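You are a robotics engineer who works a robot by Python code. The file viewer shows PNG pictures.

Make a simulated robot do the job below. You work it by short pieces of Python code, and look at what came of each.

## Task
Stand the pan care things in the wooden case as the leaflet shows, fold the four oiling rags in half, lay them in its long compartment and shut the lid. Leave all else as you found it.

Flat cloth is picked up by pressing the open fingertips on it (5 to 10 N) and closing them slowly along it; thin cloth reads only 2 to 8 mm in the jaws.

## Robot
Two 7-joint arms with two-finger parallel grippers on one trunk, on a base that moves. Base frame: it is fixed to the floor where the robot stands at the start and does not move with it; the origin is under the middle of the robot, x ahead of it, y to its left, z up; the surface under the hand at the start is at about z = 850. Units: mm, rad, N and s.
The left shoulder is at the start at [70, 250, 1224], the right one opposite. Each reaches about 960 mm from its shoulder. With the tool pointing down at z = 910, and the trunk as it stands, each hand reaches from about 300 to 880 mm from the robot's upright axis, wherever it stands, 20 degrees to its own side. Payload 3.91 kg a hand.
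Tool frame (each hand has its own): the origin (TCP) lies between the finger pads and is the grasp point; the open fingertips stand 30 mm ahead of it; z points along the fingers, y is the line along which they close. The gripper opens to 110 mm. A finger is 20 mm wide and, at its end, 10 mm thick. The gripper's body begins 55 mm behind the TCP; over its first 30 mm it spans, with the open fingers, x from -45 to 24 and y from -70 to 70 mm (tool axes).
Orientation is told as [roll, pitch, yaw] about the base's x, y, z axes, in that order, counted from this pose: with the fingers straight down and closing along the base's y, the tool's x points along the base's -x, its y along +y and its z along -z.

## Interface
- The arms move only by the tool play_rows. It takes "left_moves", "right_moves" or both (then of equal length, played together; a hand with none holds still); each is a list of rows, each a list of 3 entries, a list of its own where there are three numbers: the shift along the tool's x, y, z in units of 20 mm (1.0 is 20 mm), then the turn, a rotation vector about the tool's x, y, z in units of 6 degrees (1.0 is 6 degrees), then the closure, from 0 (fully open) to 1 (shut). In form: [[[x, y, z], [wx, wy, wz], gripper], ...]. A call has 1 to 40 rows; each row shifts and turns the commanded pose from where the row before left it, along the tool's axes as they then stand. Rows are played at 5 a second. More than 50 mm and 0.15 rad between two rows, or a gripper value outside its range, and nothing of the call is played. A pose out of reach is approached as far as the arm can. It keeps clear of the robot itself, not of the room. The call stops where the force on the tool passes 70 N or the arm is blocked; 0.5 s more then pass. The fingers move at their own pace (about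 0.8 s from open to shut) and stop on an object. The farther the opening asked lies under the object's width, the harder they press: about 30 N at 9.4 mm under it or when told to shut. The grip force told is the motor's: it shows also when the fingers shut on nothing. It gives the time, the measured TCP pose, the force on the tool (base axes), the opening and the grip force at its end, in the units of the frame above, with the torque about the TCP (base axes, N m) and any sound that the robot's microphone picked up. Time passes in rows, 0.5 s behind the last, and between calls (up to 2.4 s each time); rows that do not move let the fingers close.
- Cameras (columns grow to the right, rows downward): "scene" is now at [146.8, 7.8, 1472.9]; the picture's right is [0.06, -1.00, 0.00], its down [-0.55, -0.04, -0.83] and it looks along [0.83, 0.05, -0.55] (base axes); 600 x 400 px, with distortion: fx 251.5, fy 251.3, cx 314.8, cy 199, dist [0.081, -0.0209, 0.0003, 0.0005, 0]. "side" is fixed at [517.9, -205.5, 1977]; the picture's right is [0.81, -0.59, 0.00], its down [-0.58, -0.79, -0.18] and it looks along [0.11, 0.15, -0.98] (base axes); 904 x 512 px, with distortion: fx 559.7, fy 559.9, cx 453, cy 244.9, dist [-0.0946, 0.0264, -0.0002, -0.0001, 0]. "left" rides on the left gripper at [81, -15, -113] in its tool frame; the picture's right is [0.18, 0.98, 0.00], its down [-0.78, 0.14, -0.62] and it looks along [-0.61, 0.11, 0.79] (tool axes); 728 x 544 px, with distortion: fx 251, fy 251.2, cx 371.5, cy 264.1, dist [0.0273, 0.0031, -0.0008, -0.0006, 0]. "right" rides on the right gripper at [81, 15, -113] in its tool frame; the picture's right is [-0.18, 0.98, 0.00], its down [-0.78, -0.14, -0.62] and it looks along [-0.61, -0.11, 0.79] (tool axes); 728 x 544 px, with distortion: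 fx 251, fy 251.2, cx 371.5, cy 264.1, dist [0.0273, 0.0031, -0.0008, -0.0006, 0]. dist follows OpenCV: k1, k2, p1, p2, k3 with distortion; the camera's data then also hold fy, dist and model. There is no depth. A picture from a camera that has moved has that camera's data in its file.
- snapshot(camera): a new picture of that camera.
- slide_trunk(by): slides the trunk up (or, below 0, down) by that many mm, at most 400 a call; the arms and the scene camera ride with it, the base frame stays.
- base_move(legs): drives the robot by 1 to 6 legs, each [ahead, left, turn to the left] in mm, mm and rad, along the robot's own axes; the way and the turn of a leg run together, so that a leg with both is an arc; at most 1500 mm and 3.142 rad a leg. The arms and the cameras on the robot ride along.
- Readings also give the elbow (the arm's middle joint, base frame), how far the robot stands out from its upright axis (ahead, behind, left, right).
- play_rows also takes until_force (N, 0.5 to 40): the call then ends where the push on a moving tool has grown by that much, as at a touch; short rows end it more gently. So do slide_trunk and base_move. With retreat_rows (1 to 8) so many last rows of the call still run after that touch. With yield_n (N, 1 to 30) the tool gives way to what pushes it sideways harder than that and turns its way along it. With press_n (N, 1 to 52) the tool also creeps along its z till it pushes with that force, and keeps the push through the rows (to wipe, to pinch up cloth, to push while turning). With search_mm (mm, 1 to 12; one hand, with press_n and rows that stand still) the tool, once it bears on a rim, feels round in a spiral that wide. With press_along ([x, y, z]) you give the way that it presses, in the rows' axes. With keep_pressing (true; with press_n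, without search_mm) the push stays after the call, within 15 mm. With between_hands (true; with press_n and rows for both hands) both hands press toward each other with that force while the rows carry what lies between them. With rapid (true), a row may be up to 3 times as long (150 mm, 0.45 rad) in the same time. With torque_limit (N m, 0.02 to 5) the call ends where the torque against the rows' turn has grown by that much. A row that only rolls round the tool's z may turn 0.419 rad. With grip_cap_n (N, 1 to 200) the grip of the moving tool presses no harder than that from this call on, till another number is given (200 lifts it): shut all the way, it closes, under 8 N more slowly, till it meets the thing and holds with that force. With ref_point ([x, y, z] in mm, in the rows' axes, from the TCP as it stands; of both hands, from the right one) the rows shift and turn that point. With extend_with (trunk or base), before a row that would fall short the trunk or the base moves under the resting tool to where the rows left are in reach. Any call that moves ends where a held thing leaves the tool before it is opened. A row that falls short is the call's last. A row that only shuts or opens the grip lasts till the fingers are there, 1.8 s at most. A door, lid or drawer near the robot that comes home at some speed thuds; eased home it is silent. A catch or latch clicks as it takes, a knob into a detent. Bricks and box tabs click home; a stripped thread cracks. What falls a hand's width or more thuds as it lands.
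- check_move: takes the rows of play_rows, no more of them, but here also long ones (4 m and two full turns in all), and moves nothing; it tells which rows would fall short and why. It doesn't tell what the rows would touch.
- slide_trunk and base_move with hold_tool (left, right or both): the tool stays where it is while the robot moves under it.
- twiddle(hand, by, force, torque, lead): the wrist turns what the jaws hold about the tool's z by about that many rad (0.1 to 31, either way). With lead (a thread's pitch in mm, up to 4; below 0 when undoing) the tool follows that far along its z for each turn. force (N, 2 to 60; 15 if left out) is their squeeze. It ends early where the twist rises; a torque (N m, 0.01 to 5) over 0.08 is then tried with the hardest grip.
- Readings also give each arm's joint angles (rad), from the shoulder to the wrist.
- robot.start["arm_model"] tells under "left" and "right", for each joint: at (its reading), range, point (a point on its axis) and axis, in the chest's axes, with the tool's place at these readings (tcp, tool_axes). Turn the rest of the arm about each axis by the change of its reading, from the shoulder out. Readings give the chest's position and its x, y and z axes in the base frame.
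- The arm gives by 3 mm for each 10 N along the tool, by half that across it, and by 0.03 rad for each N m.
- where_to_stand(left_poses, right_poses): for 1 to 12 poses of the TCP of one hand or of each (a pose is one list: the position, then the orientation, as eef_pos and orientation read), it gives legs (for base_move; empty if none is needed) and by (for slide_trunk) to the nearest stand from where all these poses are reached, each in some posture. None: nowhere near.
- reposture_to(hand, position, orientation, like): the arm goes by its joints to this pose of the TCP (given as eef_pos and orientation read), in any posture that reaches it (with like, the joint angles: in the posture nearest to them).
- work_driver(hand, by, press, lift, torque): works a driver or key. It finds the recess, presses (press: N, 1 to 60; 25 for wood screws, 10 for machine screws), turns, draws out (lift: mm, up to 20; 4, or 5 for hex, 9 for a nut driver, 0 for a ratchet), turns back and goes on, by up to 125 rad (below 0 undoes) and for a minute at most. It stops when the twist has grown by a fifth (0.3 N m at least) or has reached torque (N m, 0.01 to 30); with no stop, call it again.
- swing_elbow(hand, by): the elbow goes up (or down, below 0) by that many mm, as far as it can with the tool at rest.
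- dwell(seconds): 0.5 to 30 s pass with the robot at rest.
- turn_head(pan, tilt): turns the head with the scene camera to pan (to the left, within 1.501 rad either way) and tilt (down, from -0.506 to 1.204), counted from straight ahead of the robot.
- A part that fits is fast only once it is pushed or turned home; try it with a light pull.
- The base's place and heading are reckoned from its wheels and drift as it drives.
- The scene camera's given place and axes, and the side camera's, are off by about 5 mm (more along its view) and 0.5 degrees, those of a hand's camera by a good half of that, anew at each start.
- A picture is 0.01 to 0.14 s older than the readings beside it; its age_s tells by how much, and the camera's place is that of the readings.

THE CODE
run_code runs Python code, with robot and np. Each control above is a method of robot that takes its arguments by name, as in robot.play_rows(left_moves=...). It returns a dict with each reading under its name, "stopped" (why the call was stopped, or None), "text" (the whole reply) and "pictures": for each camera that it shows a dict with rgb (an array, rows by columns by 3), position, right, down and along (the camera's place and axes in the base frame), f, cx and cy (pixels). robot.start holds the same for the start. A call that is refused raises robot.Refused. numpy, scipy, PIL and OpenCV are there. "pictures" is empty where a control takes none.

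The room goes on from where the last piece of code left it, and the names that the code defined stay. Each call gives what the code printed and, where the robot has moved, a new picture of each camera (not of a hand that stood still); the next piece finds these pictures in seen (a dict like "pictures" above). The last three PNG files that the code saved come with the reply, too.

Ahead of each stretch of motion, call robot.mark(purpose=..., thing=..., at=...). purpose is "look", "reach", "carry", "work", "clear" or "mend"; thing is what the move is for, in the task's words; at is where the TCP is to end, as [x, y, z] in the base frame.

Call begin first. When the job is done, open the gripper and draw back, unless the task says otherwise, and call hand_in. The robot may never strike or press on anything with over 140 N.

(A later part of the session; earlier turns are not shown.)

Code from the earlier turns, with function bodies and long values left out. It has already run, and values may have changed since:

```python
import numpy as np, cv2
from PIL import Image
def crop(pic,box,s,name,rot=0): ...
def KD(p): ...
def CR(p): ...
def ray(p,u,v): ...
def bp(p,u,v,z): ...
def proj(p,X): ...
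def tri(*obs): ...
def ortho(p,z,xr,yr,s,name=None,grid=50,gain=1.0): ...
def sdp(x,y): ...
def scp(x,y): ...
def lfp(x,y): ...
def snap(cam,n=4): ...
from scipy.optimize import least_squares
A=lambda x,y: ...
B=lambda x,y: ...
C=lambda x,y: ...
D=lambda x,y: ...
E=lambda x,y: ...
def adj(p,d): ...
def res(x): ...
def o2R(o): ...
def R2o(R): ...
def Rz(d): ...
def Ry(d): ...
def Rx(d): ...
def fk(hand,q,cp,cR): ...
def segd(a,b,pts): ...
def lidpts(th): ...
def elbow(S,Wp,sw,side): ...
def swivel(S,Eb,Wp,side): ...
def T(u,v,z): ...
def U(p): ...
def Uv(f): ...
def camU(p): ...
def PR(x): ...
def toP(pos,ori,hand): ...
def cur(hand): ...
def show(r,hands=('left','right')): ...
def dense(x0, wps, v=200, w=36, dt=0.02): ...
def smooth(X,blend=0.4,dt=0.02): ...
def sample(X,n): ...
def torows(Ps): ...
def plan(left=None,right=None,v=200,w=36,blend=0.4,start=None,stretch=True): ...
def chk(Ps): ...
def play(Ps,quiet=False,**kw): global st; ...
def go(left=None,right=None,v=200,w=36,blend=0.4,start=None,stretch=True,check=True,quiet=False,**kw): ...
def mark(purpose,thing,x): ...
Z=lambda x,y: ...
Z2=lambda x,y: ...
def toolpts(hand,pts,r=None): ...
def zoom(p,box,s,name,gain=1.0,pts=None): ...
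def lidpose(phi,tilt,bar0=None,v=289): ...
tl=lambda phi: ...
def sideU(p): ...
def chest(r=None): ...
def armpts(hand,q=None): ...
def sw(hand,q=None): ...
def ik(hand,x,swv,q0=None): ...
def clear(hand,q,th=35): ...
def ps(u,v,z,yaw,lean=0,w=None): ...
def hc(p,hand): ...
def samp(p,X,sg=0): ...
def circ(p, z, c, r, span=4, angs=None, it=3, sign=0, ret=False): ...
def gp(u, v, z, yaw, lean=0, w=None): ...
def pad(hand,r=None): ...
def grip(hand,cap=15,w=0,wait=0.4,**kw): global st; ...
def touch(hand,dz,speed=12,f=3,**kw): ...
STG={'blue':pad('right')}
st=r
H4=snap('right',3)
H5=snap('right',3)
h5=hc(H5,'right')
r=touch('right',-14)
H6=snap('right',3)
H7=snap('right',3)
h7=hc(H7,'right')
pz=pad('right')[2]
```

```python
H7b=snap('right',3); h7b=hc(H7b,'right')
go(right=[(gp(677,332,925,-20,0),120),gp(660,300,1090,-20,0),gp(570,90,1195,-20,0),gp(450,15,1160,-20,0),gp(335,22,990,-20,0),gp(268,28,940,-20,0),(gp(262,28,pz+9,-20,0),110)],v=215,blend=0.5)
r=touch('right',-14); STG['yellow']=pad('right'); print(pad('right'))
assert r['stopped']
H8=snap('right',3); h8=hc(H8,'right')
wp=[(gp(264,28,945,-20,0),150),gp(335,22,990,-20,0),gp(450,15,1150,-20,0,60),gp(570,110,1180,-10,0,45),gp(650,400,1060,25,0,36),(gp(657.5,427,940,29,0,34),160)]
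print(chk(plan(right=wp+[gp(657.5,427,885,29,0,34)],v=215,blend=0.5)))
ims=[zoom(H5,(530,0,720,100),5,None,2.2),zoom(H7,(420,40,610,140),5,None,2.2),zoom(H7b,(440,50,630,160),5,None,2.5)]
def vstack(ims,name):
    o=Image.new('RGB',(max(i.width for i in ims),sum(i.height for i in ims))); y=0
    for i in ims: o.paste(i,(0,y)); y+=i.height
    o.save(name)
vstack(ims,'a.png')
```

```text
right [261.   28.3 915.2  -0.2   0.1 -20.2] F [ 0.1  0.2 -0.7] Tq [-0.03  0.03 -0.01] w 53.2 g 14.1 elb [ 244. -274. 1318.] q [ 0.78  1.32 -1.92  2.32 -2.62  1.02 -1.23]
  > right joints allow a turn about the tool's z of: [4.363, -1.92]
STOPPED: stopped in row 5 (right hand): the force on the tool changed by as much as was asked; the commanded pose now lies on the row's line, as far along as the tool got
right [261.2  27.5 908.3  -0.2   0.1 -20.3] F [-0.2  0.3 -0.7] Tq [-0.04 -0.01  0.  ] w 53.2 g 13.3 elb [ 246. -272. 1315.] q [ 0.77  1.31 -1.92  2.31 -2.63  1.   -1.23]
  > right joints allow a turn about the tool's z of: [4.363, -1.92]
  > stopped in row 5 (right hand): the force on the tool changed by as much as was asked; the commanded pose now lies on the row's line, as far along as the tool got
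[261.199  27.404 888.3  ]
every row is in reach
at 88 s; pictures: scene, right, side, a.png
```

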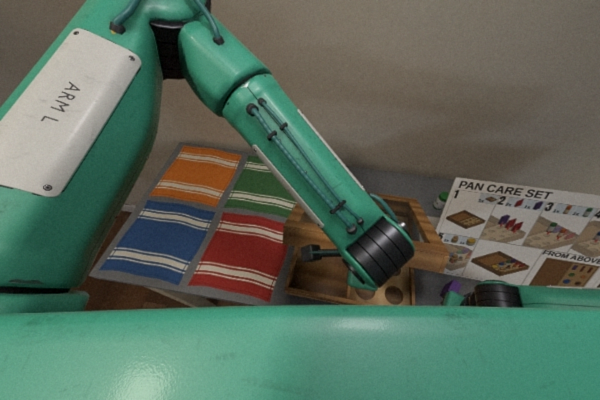

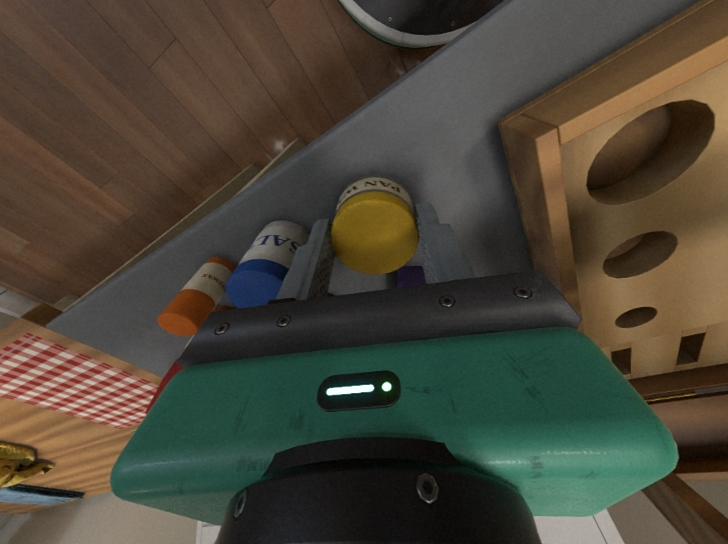

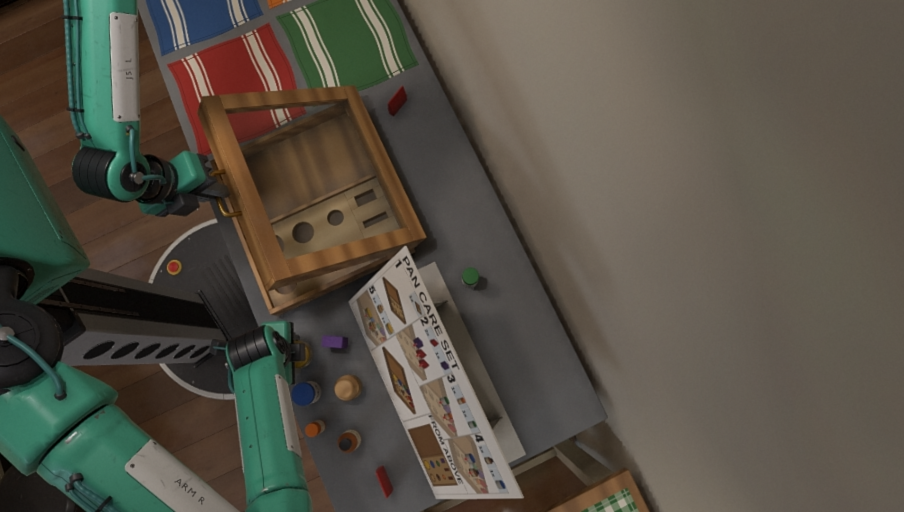

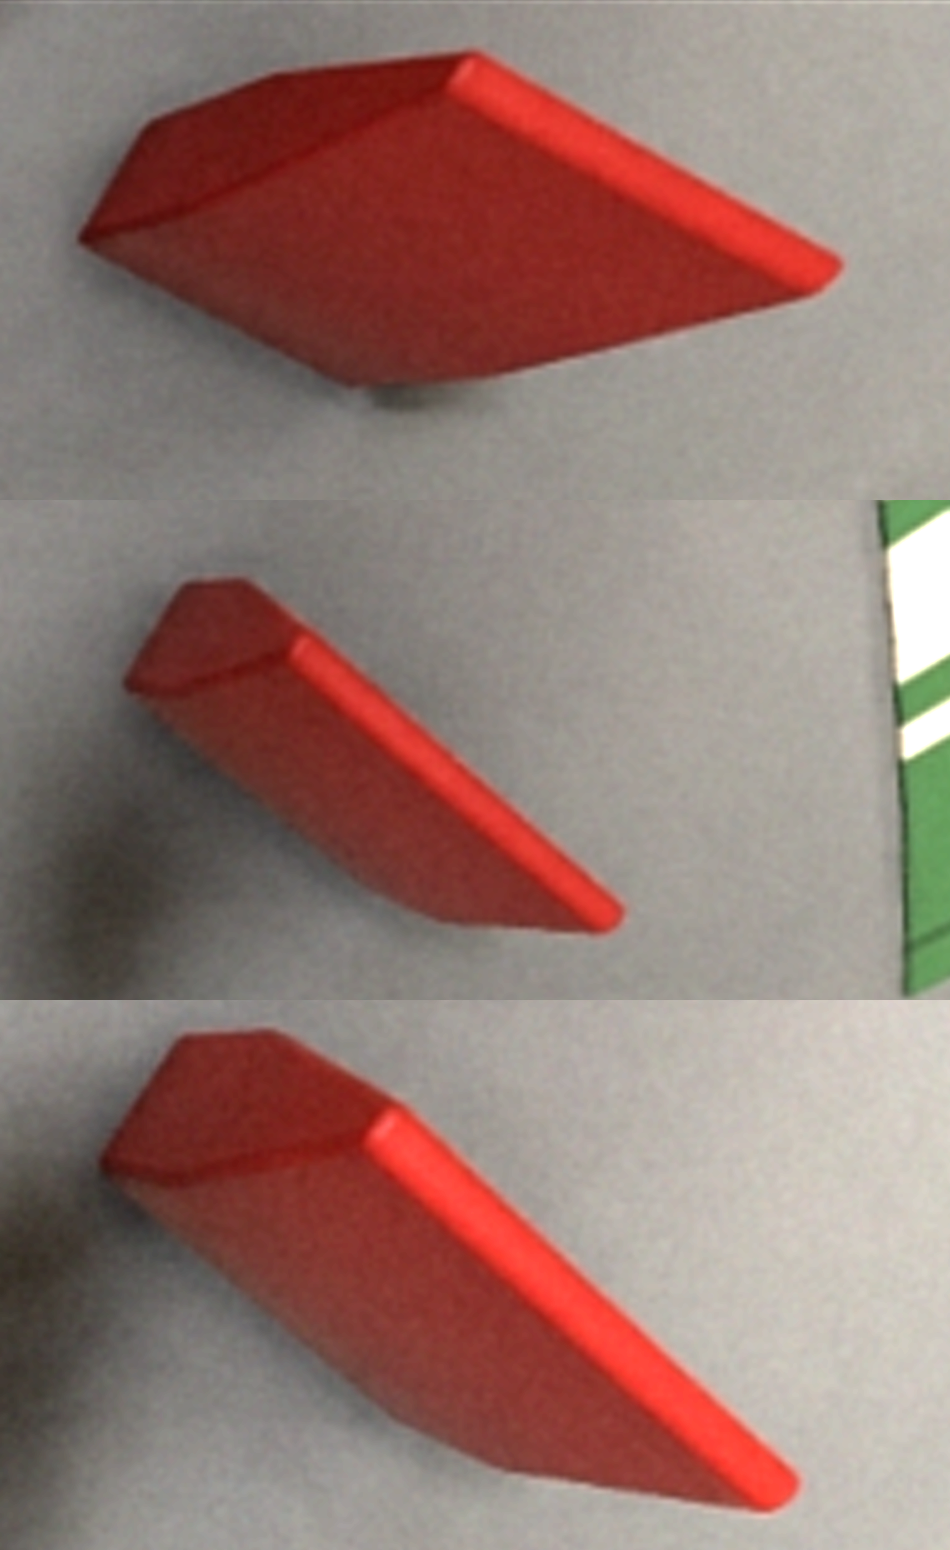

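```python
def scr_pts(x):
    u,v,yaw,z0,L,t,t2,hb,H=x
    loc=np.array([[-L/2,-t/2,0],[-L/2,t/2,0],[-L/2,t/2,hb],[-L/2,-t/2,hb],[-L/2,t2/2,H],[-L/2,-t2/2,H],[L/2,t2/2,H],[L/2,-t2/2,H],[L/2,-t/2,0],[L/2,-t/2,hb]])
    return loc@Rz(yaw).T+[u,v,z0]
o1=np.array([(79,239),(150,121),(275,74),(185,214),(478,48),(445,95),(845,264),(815,295),(350,386),(490,378)])/5+[530,0]
o2=np.array([(124,186),(186,82),(247,78),(172,196),(308,131),(289,157),(626,411),(605,436),(365,386),(440,421)])/5+[420,40]
o3=np.array([(100,166),(183,36),(276,30),(176,187),(399,99),(364,138),(801,483),(770,513),(398,418),(505,469)])/5+[440,50]
def f(x):
    X=scr_pts(x[:9]); return np.r_[(proj(h5,X+[x[9],x[10],0])-o1).ravel(),(proj(h7,X)-o2).ravel(),(proj(h7b,X)-o3).ravel(),x[9]/2,x[10]/2,(x[3]-849)/2]
s=least_squares(f,[657,427,29,850,49,12,3,25,55,0,0]); print(s.x,np.sqrt(np.mean(s.fun**2)))
```

```text
[657.722 426.953  28.947 846.377  49.238  12.397   2.713  24.498  58.112  -0.596   1.266] 0.7176861529572263
at 88 s; pictures: none, as the robot has not moved
```

```python
SCR=s.x[:9].copy()
mark("clear","yellow wax tin",gp(264,28,945,-20,0))
go(right=[[None]*6+[68]],blend=0.1,check=False,quiet=True)
mark("reach","red scraper",gp(657.7,427,888,29,0))
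wp=[(gp(264,28,945,-20,0),150),gp(335,22,990,-20,0),gp(450,15,1150,-20,0,60),gp(570,110,1180,-10,0,45),gp(650,400,1060,25,0,36),(gp(657.7,427,935,29,0,32),160)]
go(right=wp,v=215,blend=0.5); print(sw('right'),clear('right',None))
H9=snap('right',3); h9=hc(H9,'right')
zoom(H9,(310,130,440,260),7,'a.png',2.2,pts=proj(h9,scr_pts(SCR)))
```

```text
right [656.6 428.2 955.9  -0.   -0.2  29.2] F [ 0.2  0.1 -0.2] Tq [-0.02  0.03  0.01] w 32.7 g 0.1 elb [ 468.  125. 1258.] q [ 1.19  0.13 -1.62  0.98 -1.84  1.28 -2.57]
  > right joints allow a turn about the tool's z of: [5.76, -0.349]
95.13730844286763 {'leaf': 166, 'lid': 192, 'elb': array([ 469.,  124., 1257.])}
at 95 s; pictures: scene, right, side, a.png
```

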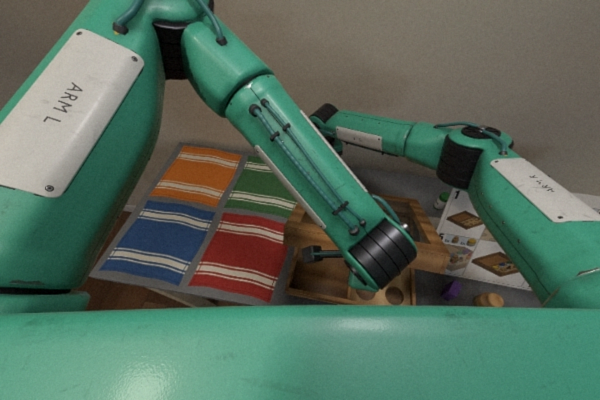

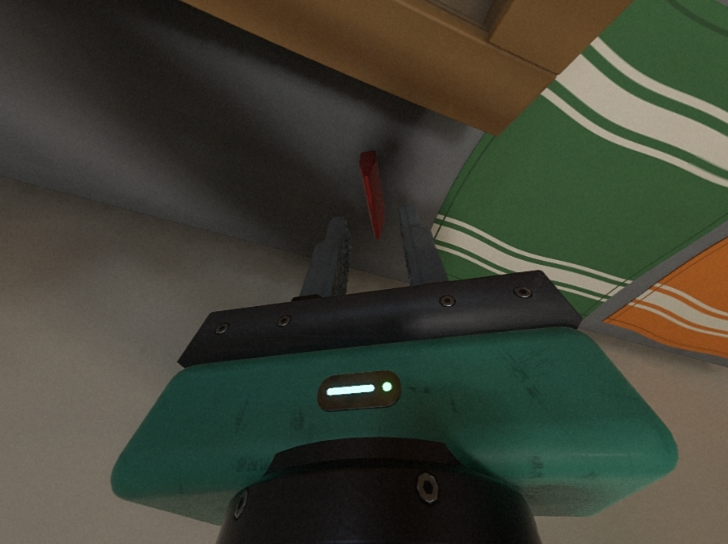

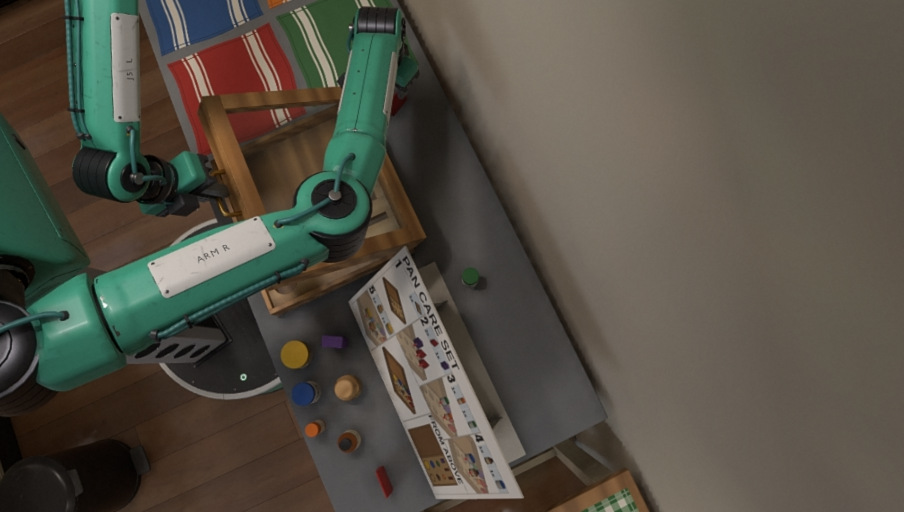

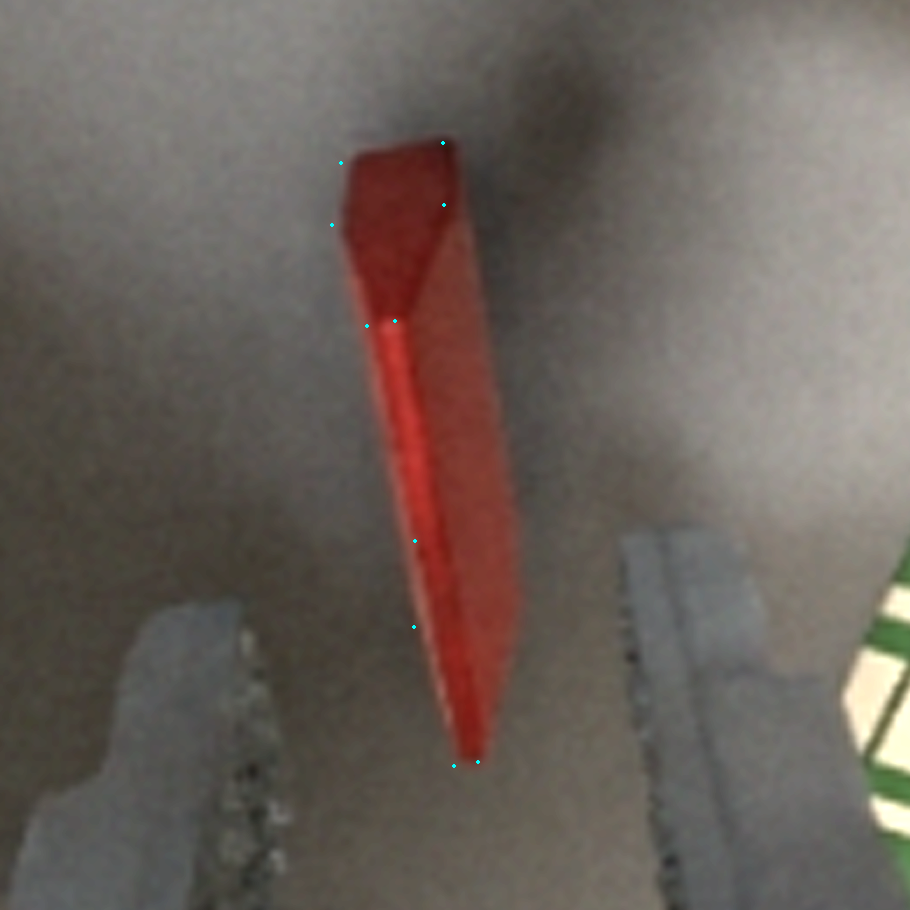

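```python
print(proj(h9,toolpts('right',[[10,0,30],[9.3,0,30],[10,-16.35,30],[10,16.35,30]])), np.array([[430,569],[240,601],[620,537]])/7+[310,130])
ob=np.array([(353,155),(455,136),(457,198),(342,218),(406,316),(378,321),(486,758),(461,763)])/7+[310,130]
def f(x):
    q=SCR.copy(); q[:3]=x; return (proj(h9,scr_pts(q)[:8])-ob).ravel()
s=least_squares(f,SCR[:3]); print(s.x,s.fun.round(1))
u,v,yw=s.x
go(right=[gp(u,v,888,yw,0,24)],v=80,blend=0.3); print(pad('right'))
```

```text
[[370.448 210.555]
 [370.652 211.572]
 [344.91  214.837]
 [396.577 206.136]] [[371.429 211.286]
 [344.286 215.857]
 [398.571 206.714]]
[656.841 427.709  28.425] [-0.3  0.3 -0.2  0.3 -0.2  0.1  0.1  0.1  0.3 -0.3  0.2 -0.3 -0.1  0.   0.  -0.2]
right [656.8 428.  908.1   0.1   0.1  28.7] F [ 0.1  0.6 -0.3] Tq [-0.09  0.02  0.  ] w 23.9 g 0.1 elb [ 455.  144. 1235.] q [ 1.13  0.08 -1.63  0.84 -1.85  1.21 -2.62]
  > right joints allow a turn about the tool's z of: [5.76, -0.349]
[656.746 428.029 888.1  ]
at 96 s; pictures: scene, right, side
```

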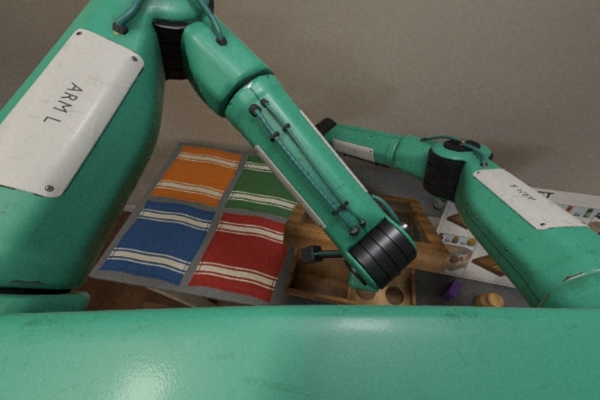

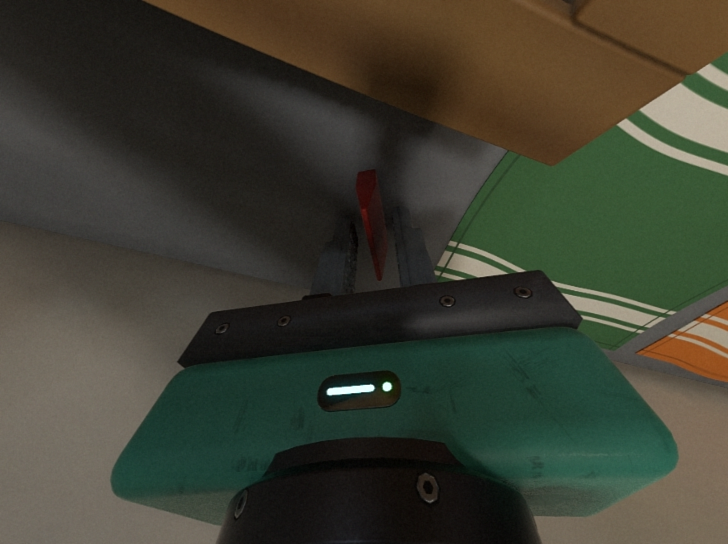

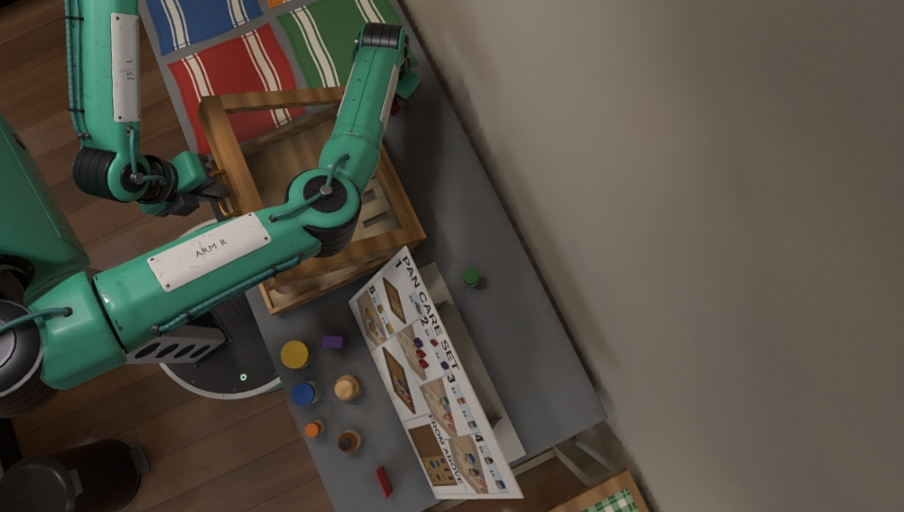

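```python
H10a=snap('right',3); h10a=hc(H10a,'right')
grip('right',18); 
H10=snap('right',3); h10=hc(H10,'right'); st10=st
mark("carry","red scraper",gp(513.5,203.7,900,0,0))
go(right=[(gp(u,v,925,yw,0),100),gp(650,400,1070,25,0),gp(570,120,1195,5,0),gp(470,20,1190,0,0)],v=215,blend=0.5)
H11=snap('right',3); h11=hc(H11,'right')
def hstack(ims,name):
    o=Image.new('RGB',(sum(i.width for i in ims),max(i.height for i in ims))); x=0
    for i in ims: o.paste(i,(x,0)); x+=i.width
    o.save(name)
hstack([zoom(p,(340,160,405,290),7,None,g) for p,g in ((H10a,2.5),(H10,2.5),(H11,1.6))],'a.png')
```

```text
right [657.  428.5 907.8  -0.    0.3  28.3] F [-0.2  0.3 -0.2] Tq [-0.03 -0.01  0.01] w 10.6 g 16.1 elb [ 455.  146. 1235.] q [ 1.13  0.08 -1.63  0.84 -1.84  1.22 -2.62]
  > left_mean force: [-1.36, -1.83, -0.83]
  > right_mean force: [-0.19, 0.15, -0.1]
  > right joints allow a turn about the tool's z of: [5.76, -0.349]
right [ 468.4   18.8 1209.4    0.2   -0.5    0.1] F [-0.1  0.3 -0.3] Tq [-0.05  0.    0.01] w 10.6 g 15.6 elb [ 249. -282. 1396.] q [ 1.41  1.42 -1.41  2.24 -1.6   1.58 -2.14]
  > right joints allow a turn about the tool's z of: [5.061, -0.873]
at 102 s; pictures: scene, right, side, a.png
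```

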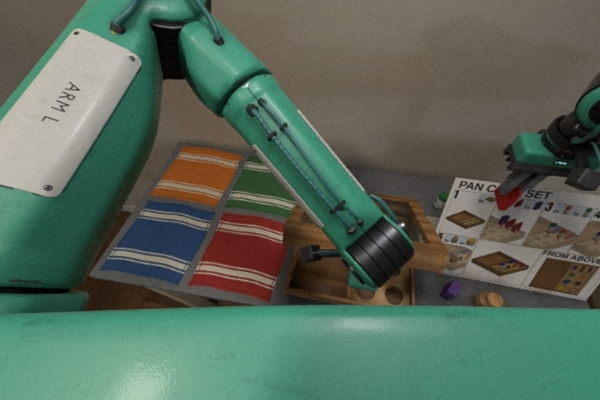

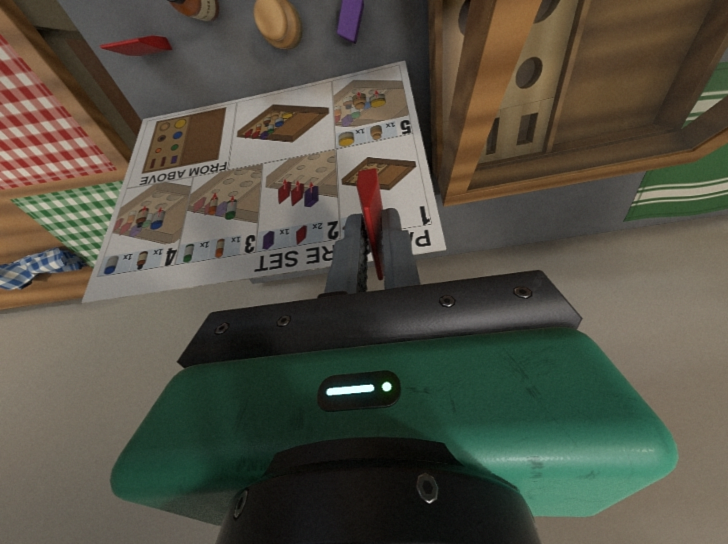

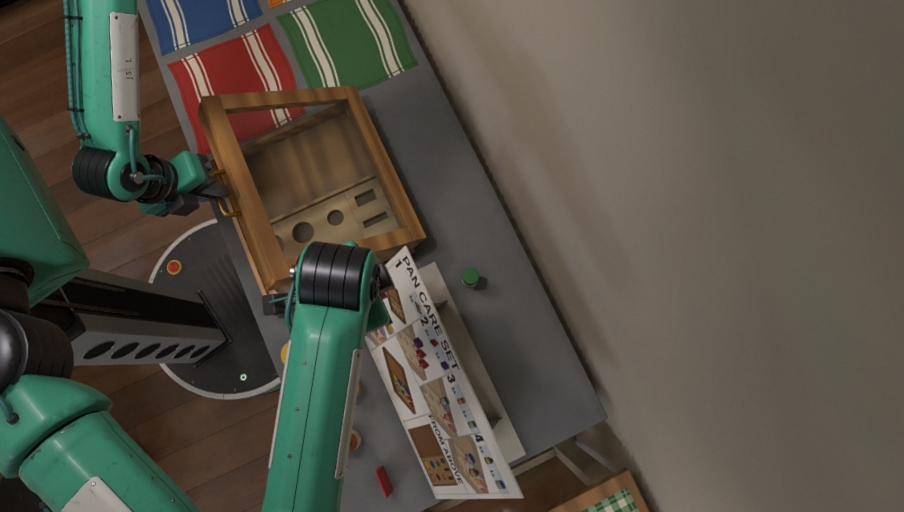

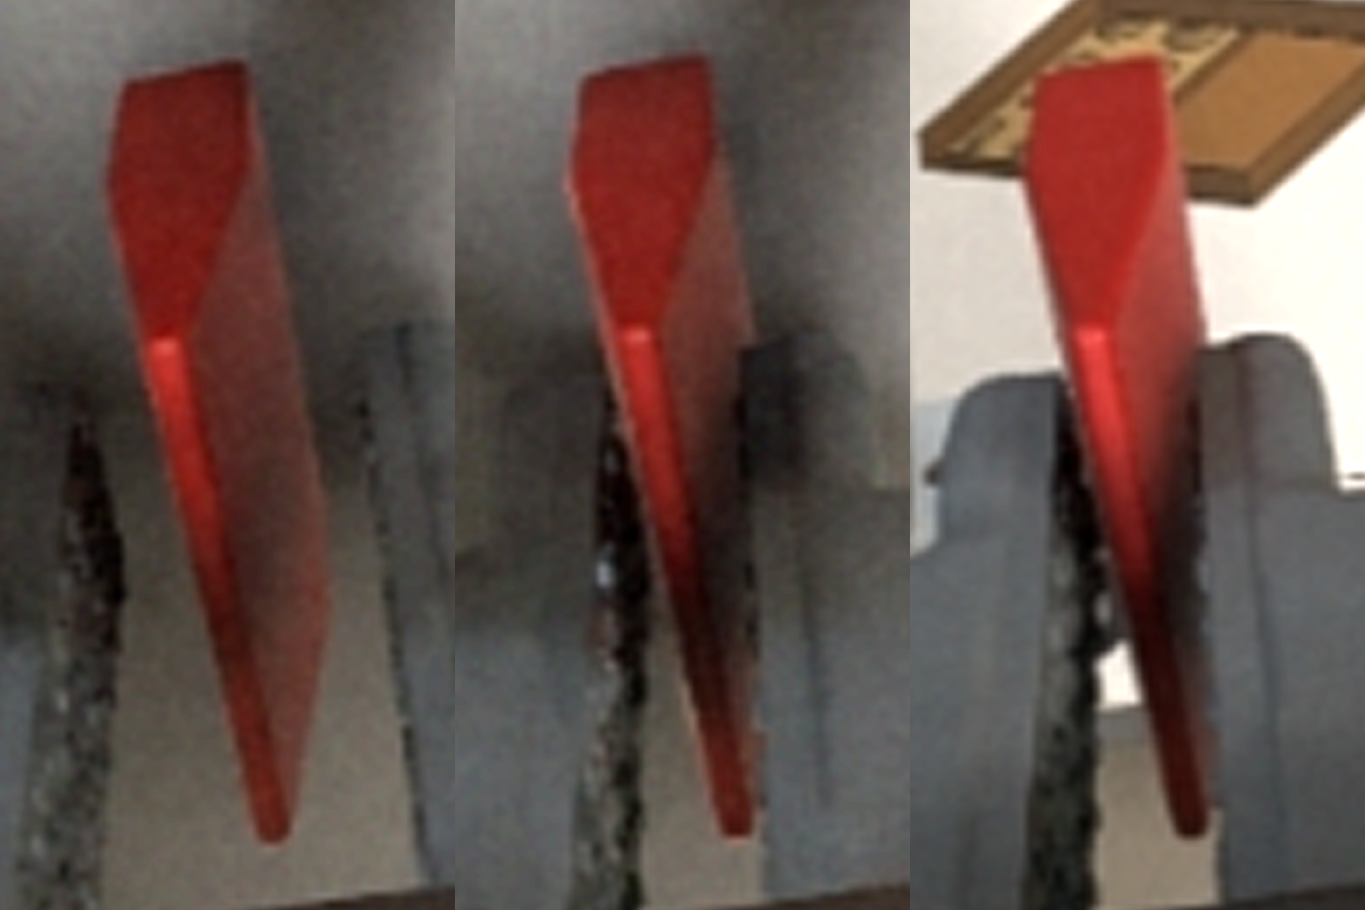

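```python
mark("work","lid of the wooden case",lidpose(0,10))
go(left=[lidpose(p,tl(p)) for p in np.linspace(65,5,25)[1:]]+[(lidpose(0.3,10),50)],v=140,blend=0.5)
```

```text
left [ 648.   289.3 1239.6    0.2   10.1  -90.1] F [-0.9  1.9 -0.9] Tq [0.14 0.05 0.  ] w 7.8 g 30.1 elb [ 398.  535. 1444.] q [ 1.68 -0.25 -1.74  0.73  1.9  -1.65 -0.79]
  > left joints allow a turn about the tool's z of: [2.094, -3.84]
at 106 s; pictures: scene, left, side
```

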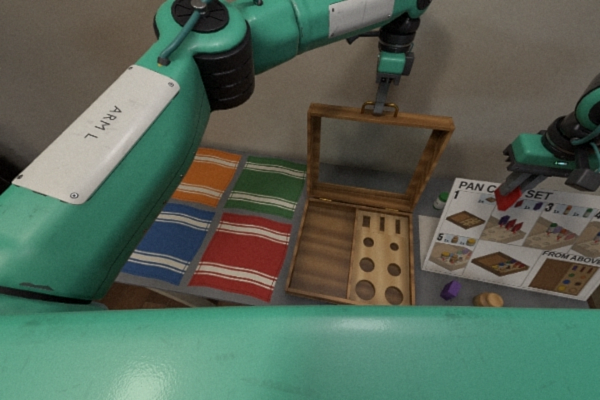

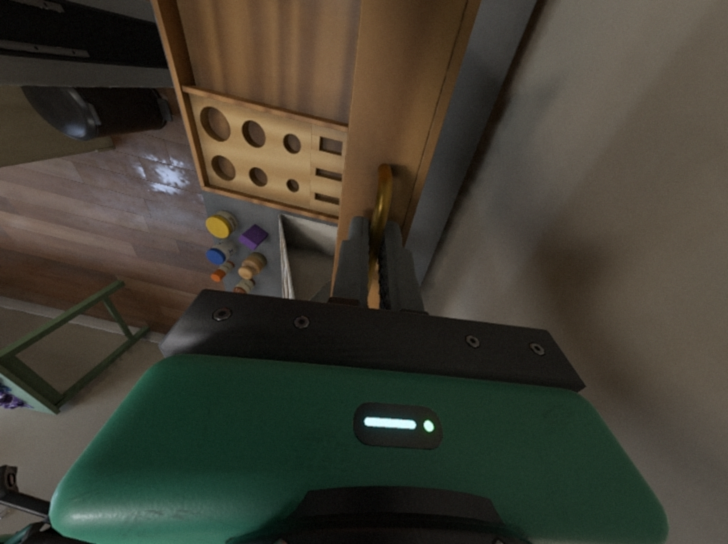

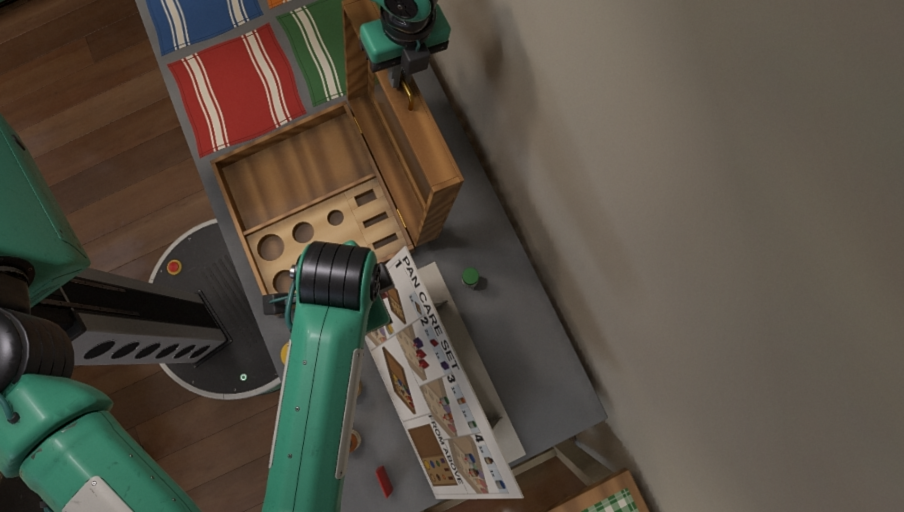

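```python
mark("clear","lid of the wooden case",[430,620,1200])
go(left=[[None]*6+[36]],blend=0.1,check=False,quiet=True)
mark("carry","red scraper",gp(513.5,203.7,899,0,0))
go(left=[([657,292,1290,0,8,-90,40],120),[560,450,1290,0,0,-50,60],[430,620,1200,0,0,-10,70]],right=[gp(465,170,1150,0,0),gp(505,203,1010,0,0),(gp(513.5,203.7,940,0,0),110)],v=170,blend=0.5)
print(sw('right'),clear('right',None,100))
H12=snap('right',4); h12=hc(H12,'right')
ortho(h12,881.5,(400,570),(110,300),6,'a.png',gain=1.3,grid=10)
```

```text
left [ 428.9  618.7 1200.9    0.2   -0.4   -9.9] F [-0.1 -0.3  0.3] Tq [ 0.03 -0.01  0.01] w 70.9 g 0.0 elb [ 215.  906. 1497.] q [ 1.93  0.82 -2.04  2.09  1.68 -1.28  0.83]
right [512.9 203.9 960.1   0.    0.    0.1] F [-0.2  0.3 -0.2] Tq [-0.03 -0.01  0.  ] w 10.6 g 15.7 elb [ 404. -132. 1272.] q [ 1.1   0.8  -1.66  1.85 -2.02  1.26 -1.82]
  > left joints allow a turn about the tool's z of: [3.84, -2.094]
  > right joints allow a turn about the tool's z of: [5.585, -1.222]
88.93888235288425 {'leaf': 103, 'lid': 96, 'elb': array([ 405., -133., 1271.])}
at 113 s; pictures: scene, right, left, side, a.png
```

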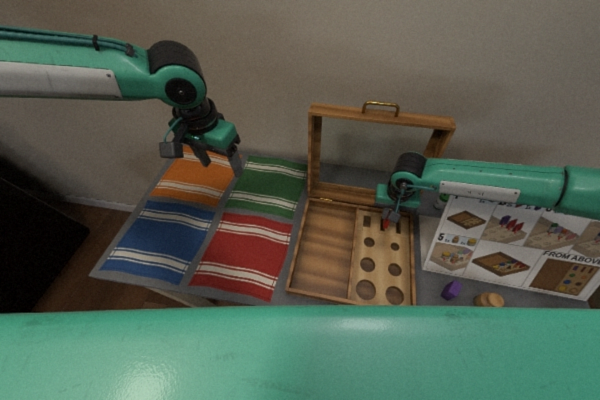

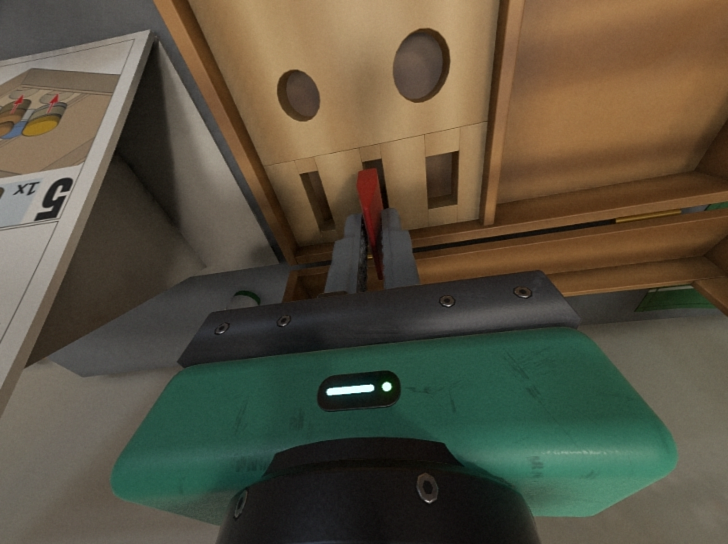

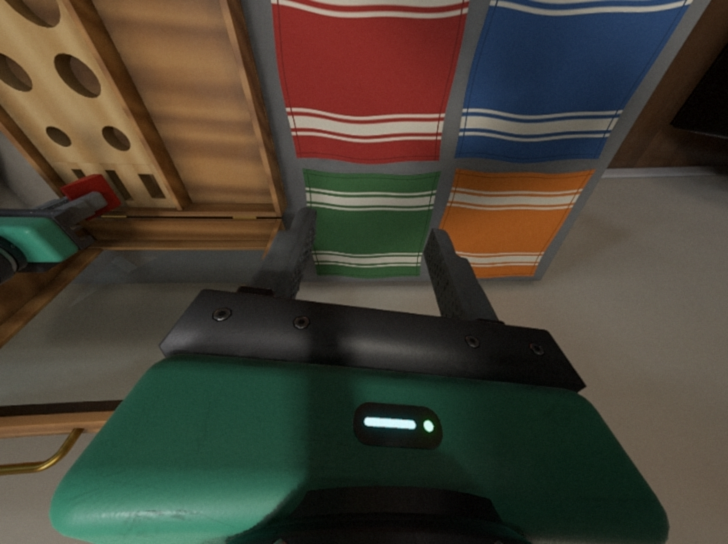

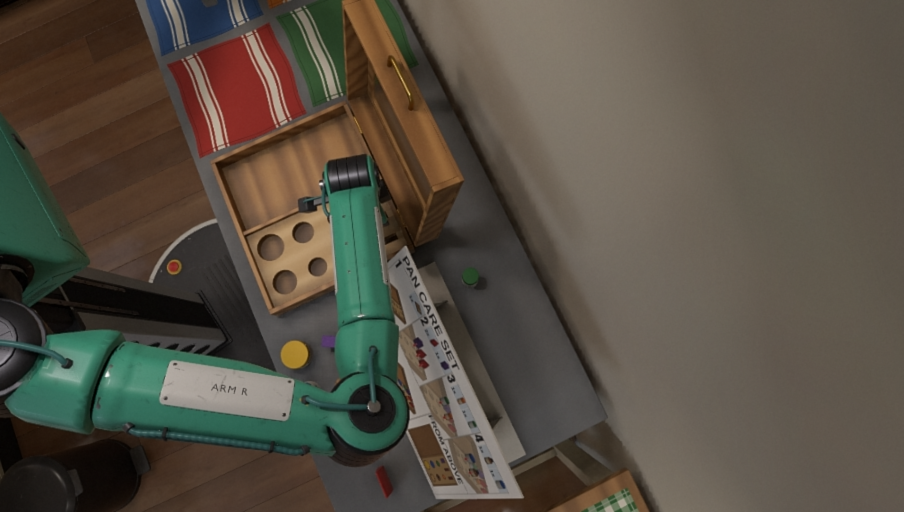

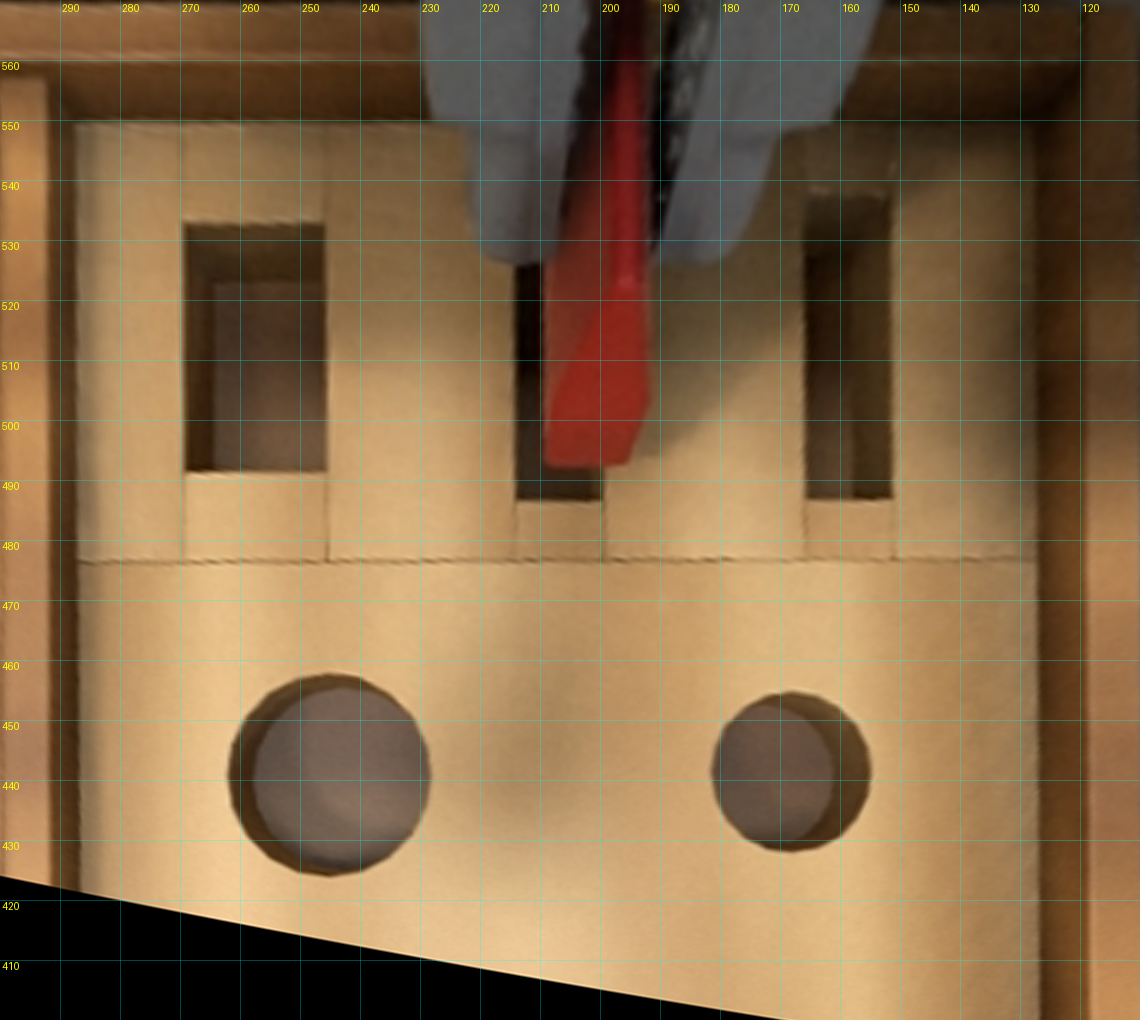

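```python
c=cur('right')
go(right=[[c[0]+1.0,c[1]+3.0,945.5,0,0,0]],v=40,blend=0.3)
H13=snap('right',4); h13=hc(H13,'right')
ortho(h13,881,(470,550),(140,280),8,'a.png',gain=1.5,grid=10)
```

```text
right [514.2 207.  944.6   0.    0.    0. ] F [-0.1 -0.1 -0.2] Tq [ 0.02 -0.01  0.01] w 10.6 g 15.4 elb [ 404. -125. 1264.] q [ 1.08  0.78 -1.66  1.81 -2.04  1.24 -1.83]
  > right joints allow a turn about the tool's z of: [5.585, -1.222]
at 114 s; pictures: scene, right, side, a.png
```

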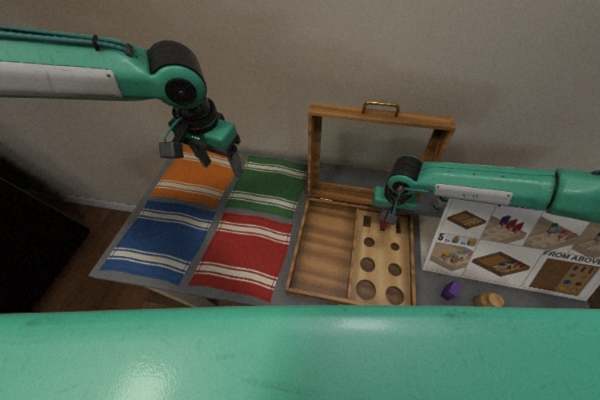

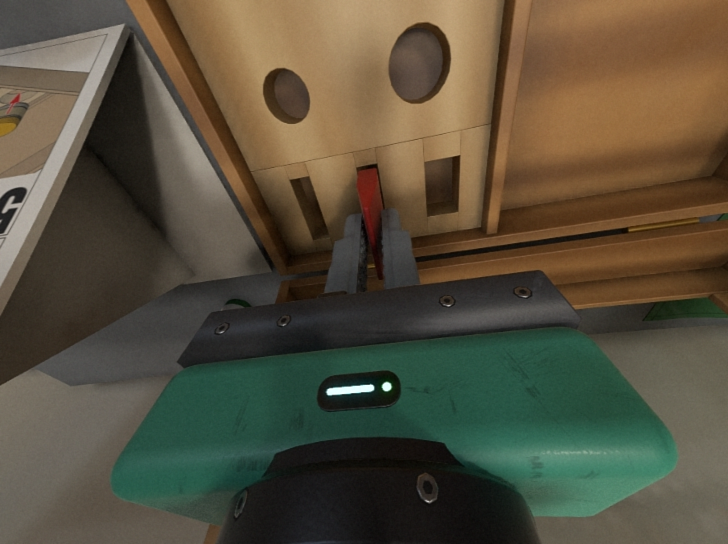

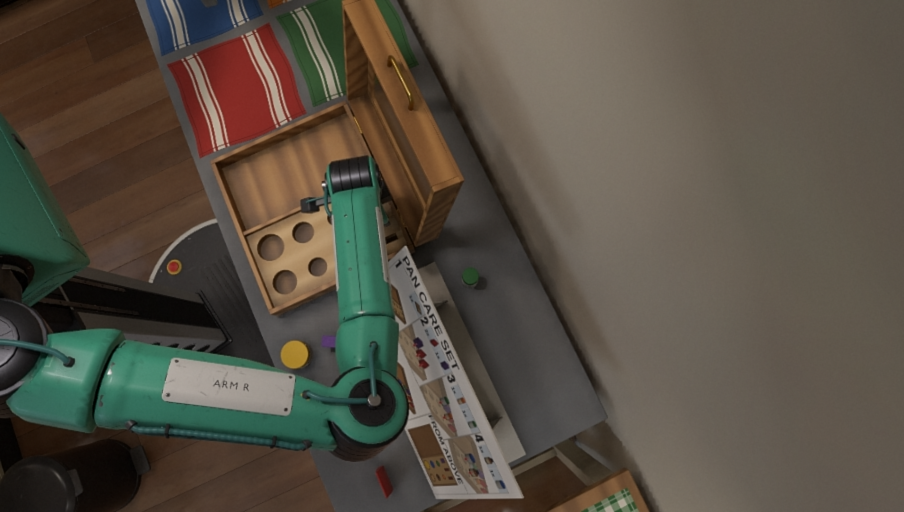

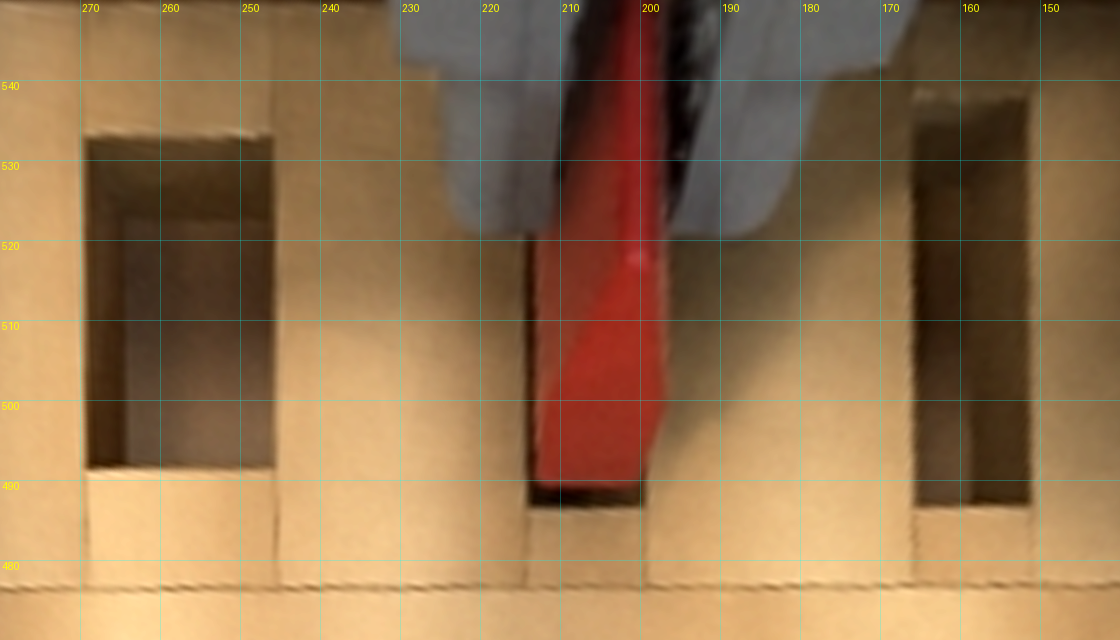

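```python
c=cur('right')
r=go(right=[([c[0]-0.4,c[1],c[2]-3],12),([None,None,c[2]-18],22),([None,None,c[2]-30],12)],blend=0.02,check=False,until_force=3.5)
print(c[2]-cur('right')[2])
```

```text
STOPPED: stopped in row 10 (right hand): the force on the tool changed by as much as was asked; the commanded pose now lies on the row's line, as far along as the tool got
right [513.5 206.4 919.6  -0.    0.1   0. ] F [ 0.1  0.  -0.3] Tq [-0.01 -0.01  0.  ] w 10.6 g 15.9 elb [ 403. -120. 1252.] q [ 1.05  0.76 -1.68  1.77 -2.06  1.21 -1.84]
  > right joints allow a turn about the tool's z of: [5.585, -1.222]
  > stopped in row 10 (right hand): the force on the tool changed by as much as was asked; the commanded pose now lies on the row's line, as far along as the tool got
25.0
at 116 s; pictures: scene, right, side
```

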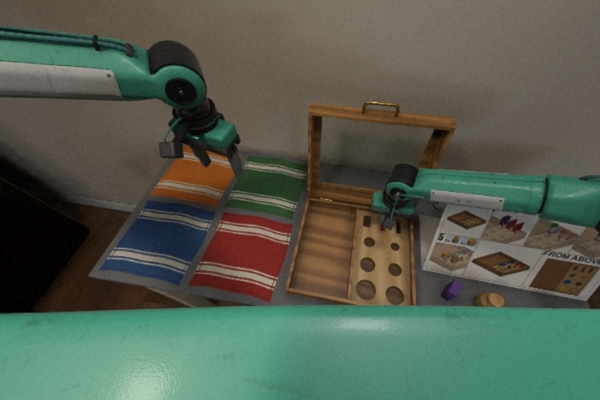

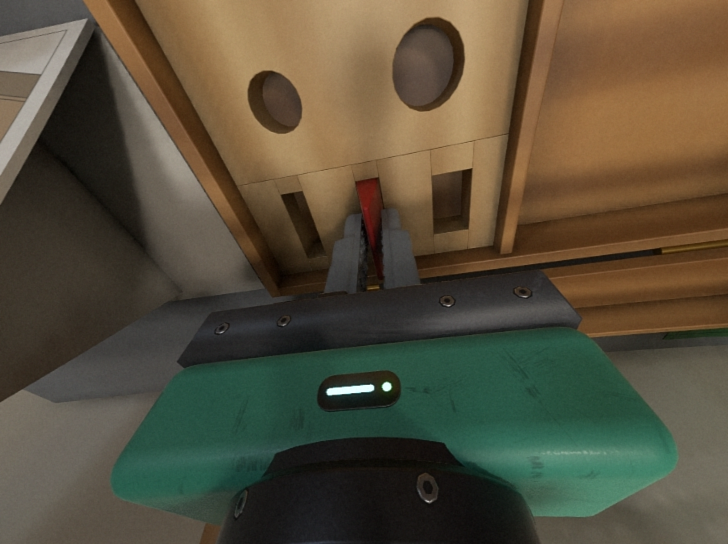

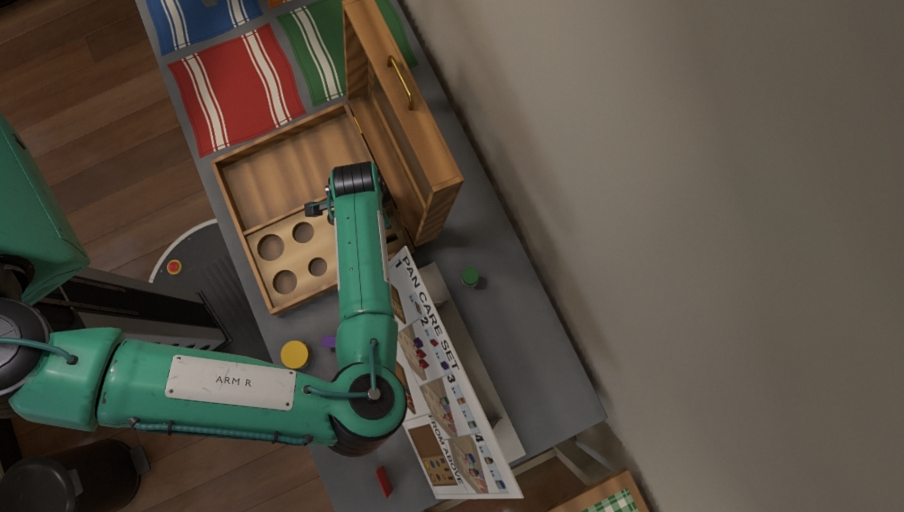

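```python
mark("clear","red scraper",gp(513,206,960,0,0))
go(right=[[None]*6+[26]],blend=0.1,check=False,quiet=True)
mark("reach","second red scraper",gp(321,-265,892,-91,-6))
go(right=[(gp(513,206,955,0,0),120),gp(400,170,975,-15,-2),gp(340,20,975,-45,-4,32),gp(321,-255,975,-88,-6),(gp(321,-265,940,-91,-6,32),120)],v=215,w=40,blend=0.5)
H14=snap('right',4); h14=hc(H14,'right')
S2_=SCR.copy(); S2_[:4]=[321,-265,-91,850]
zoom(H14,(310,140,440,280),7,'a.png',1.5,pts=proj(h14,scr_pts(S2_)))
```

```text
right [ 320.2 -261.8  960.5   -6.1    0.3  -91.3] F [-0.   0.1 -0.1] Tq [-0.02 -0.    0.  ] w 31.5 g 0.1 elb [ 113. -309. 1452.] q [ 0.84  1.81 -1.8   1.93 -1.96  0.68 -1.02]
  > right joints allow a turn about the tool's z of: [4.014, -1.92]
at 122 s; pictures: scene, right, side, a.png
```

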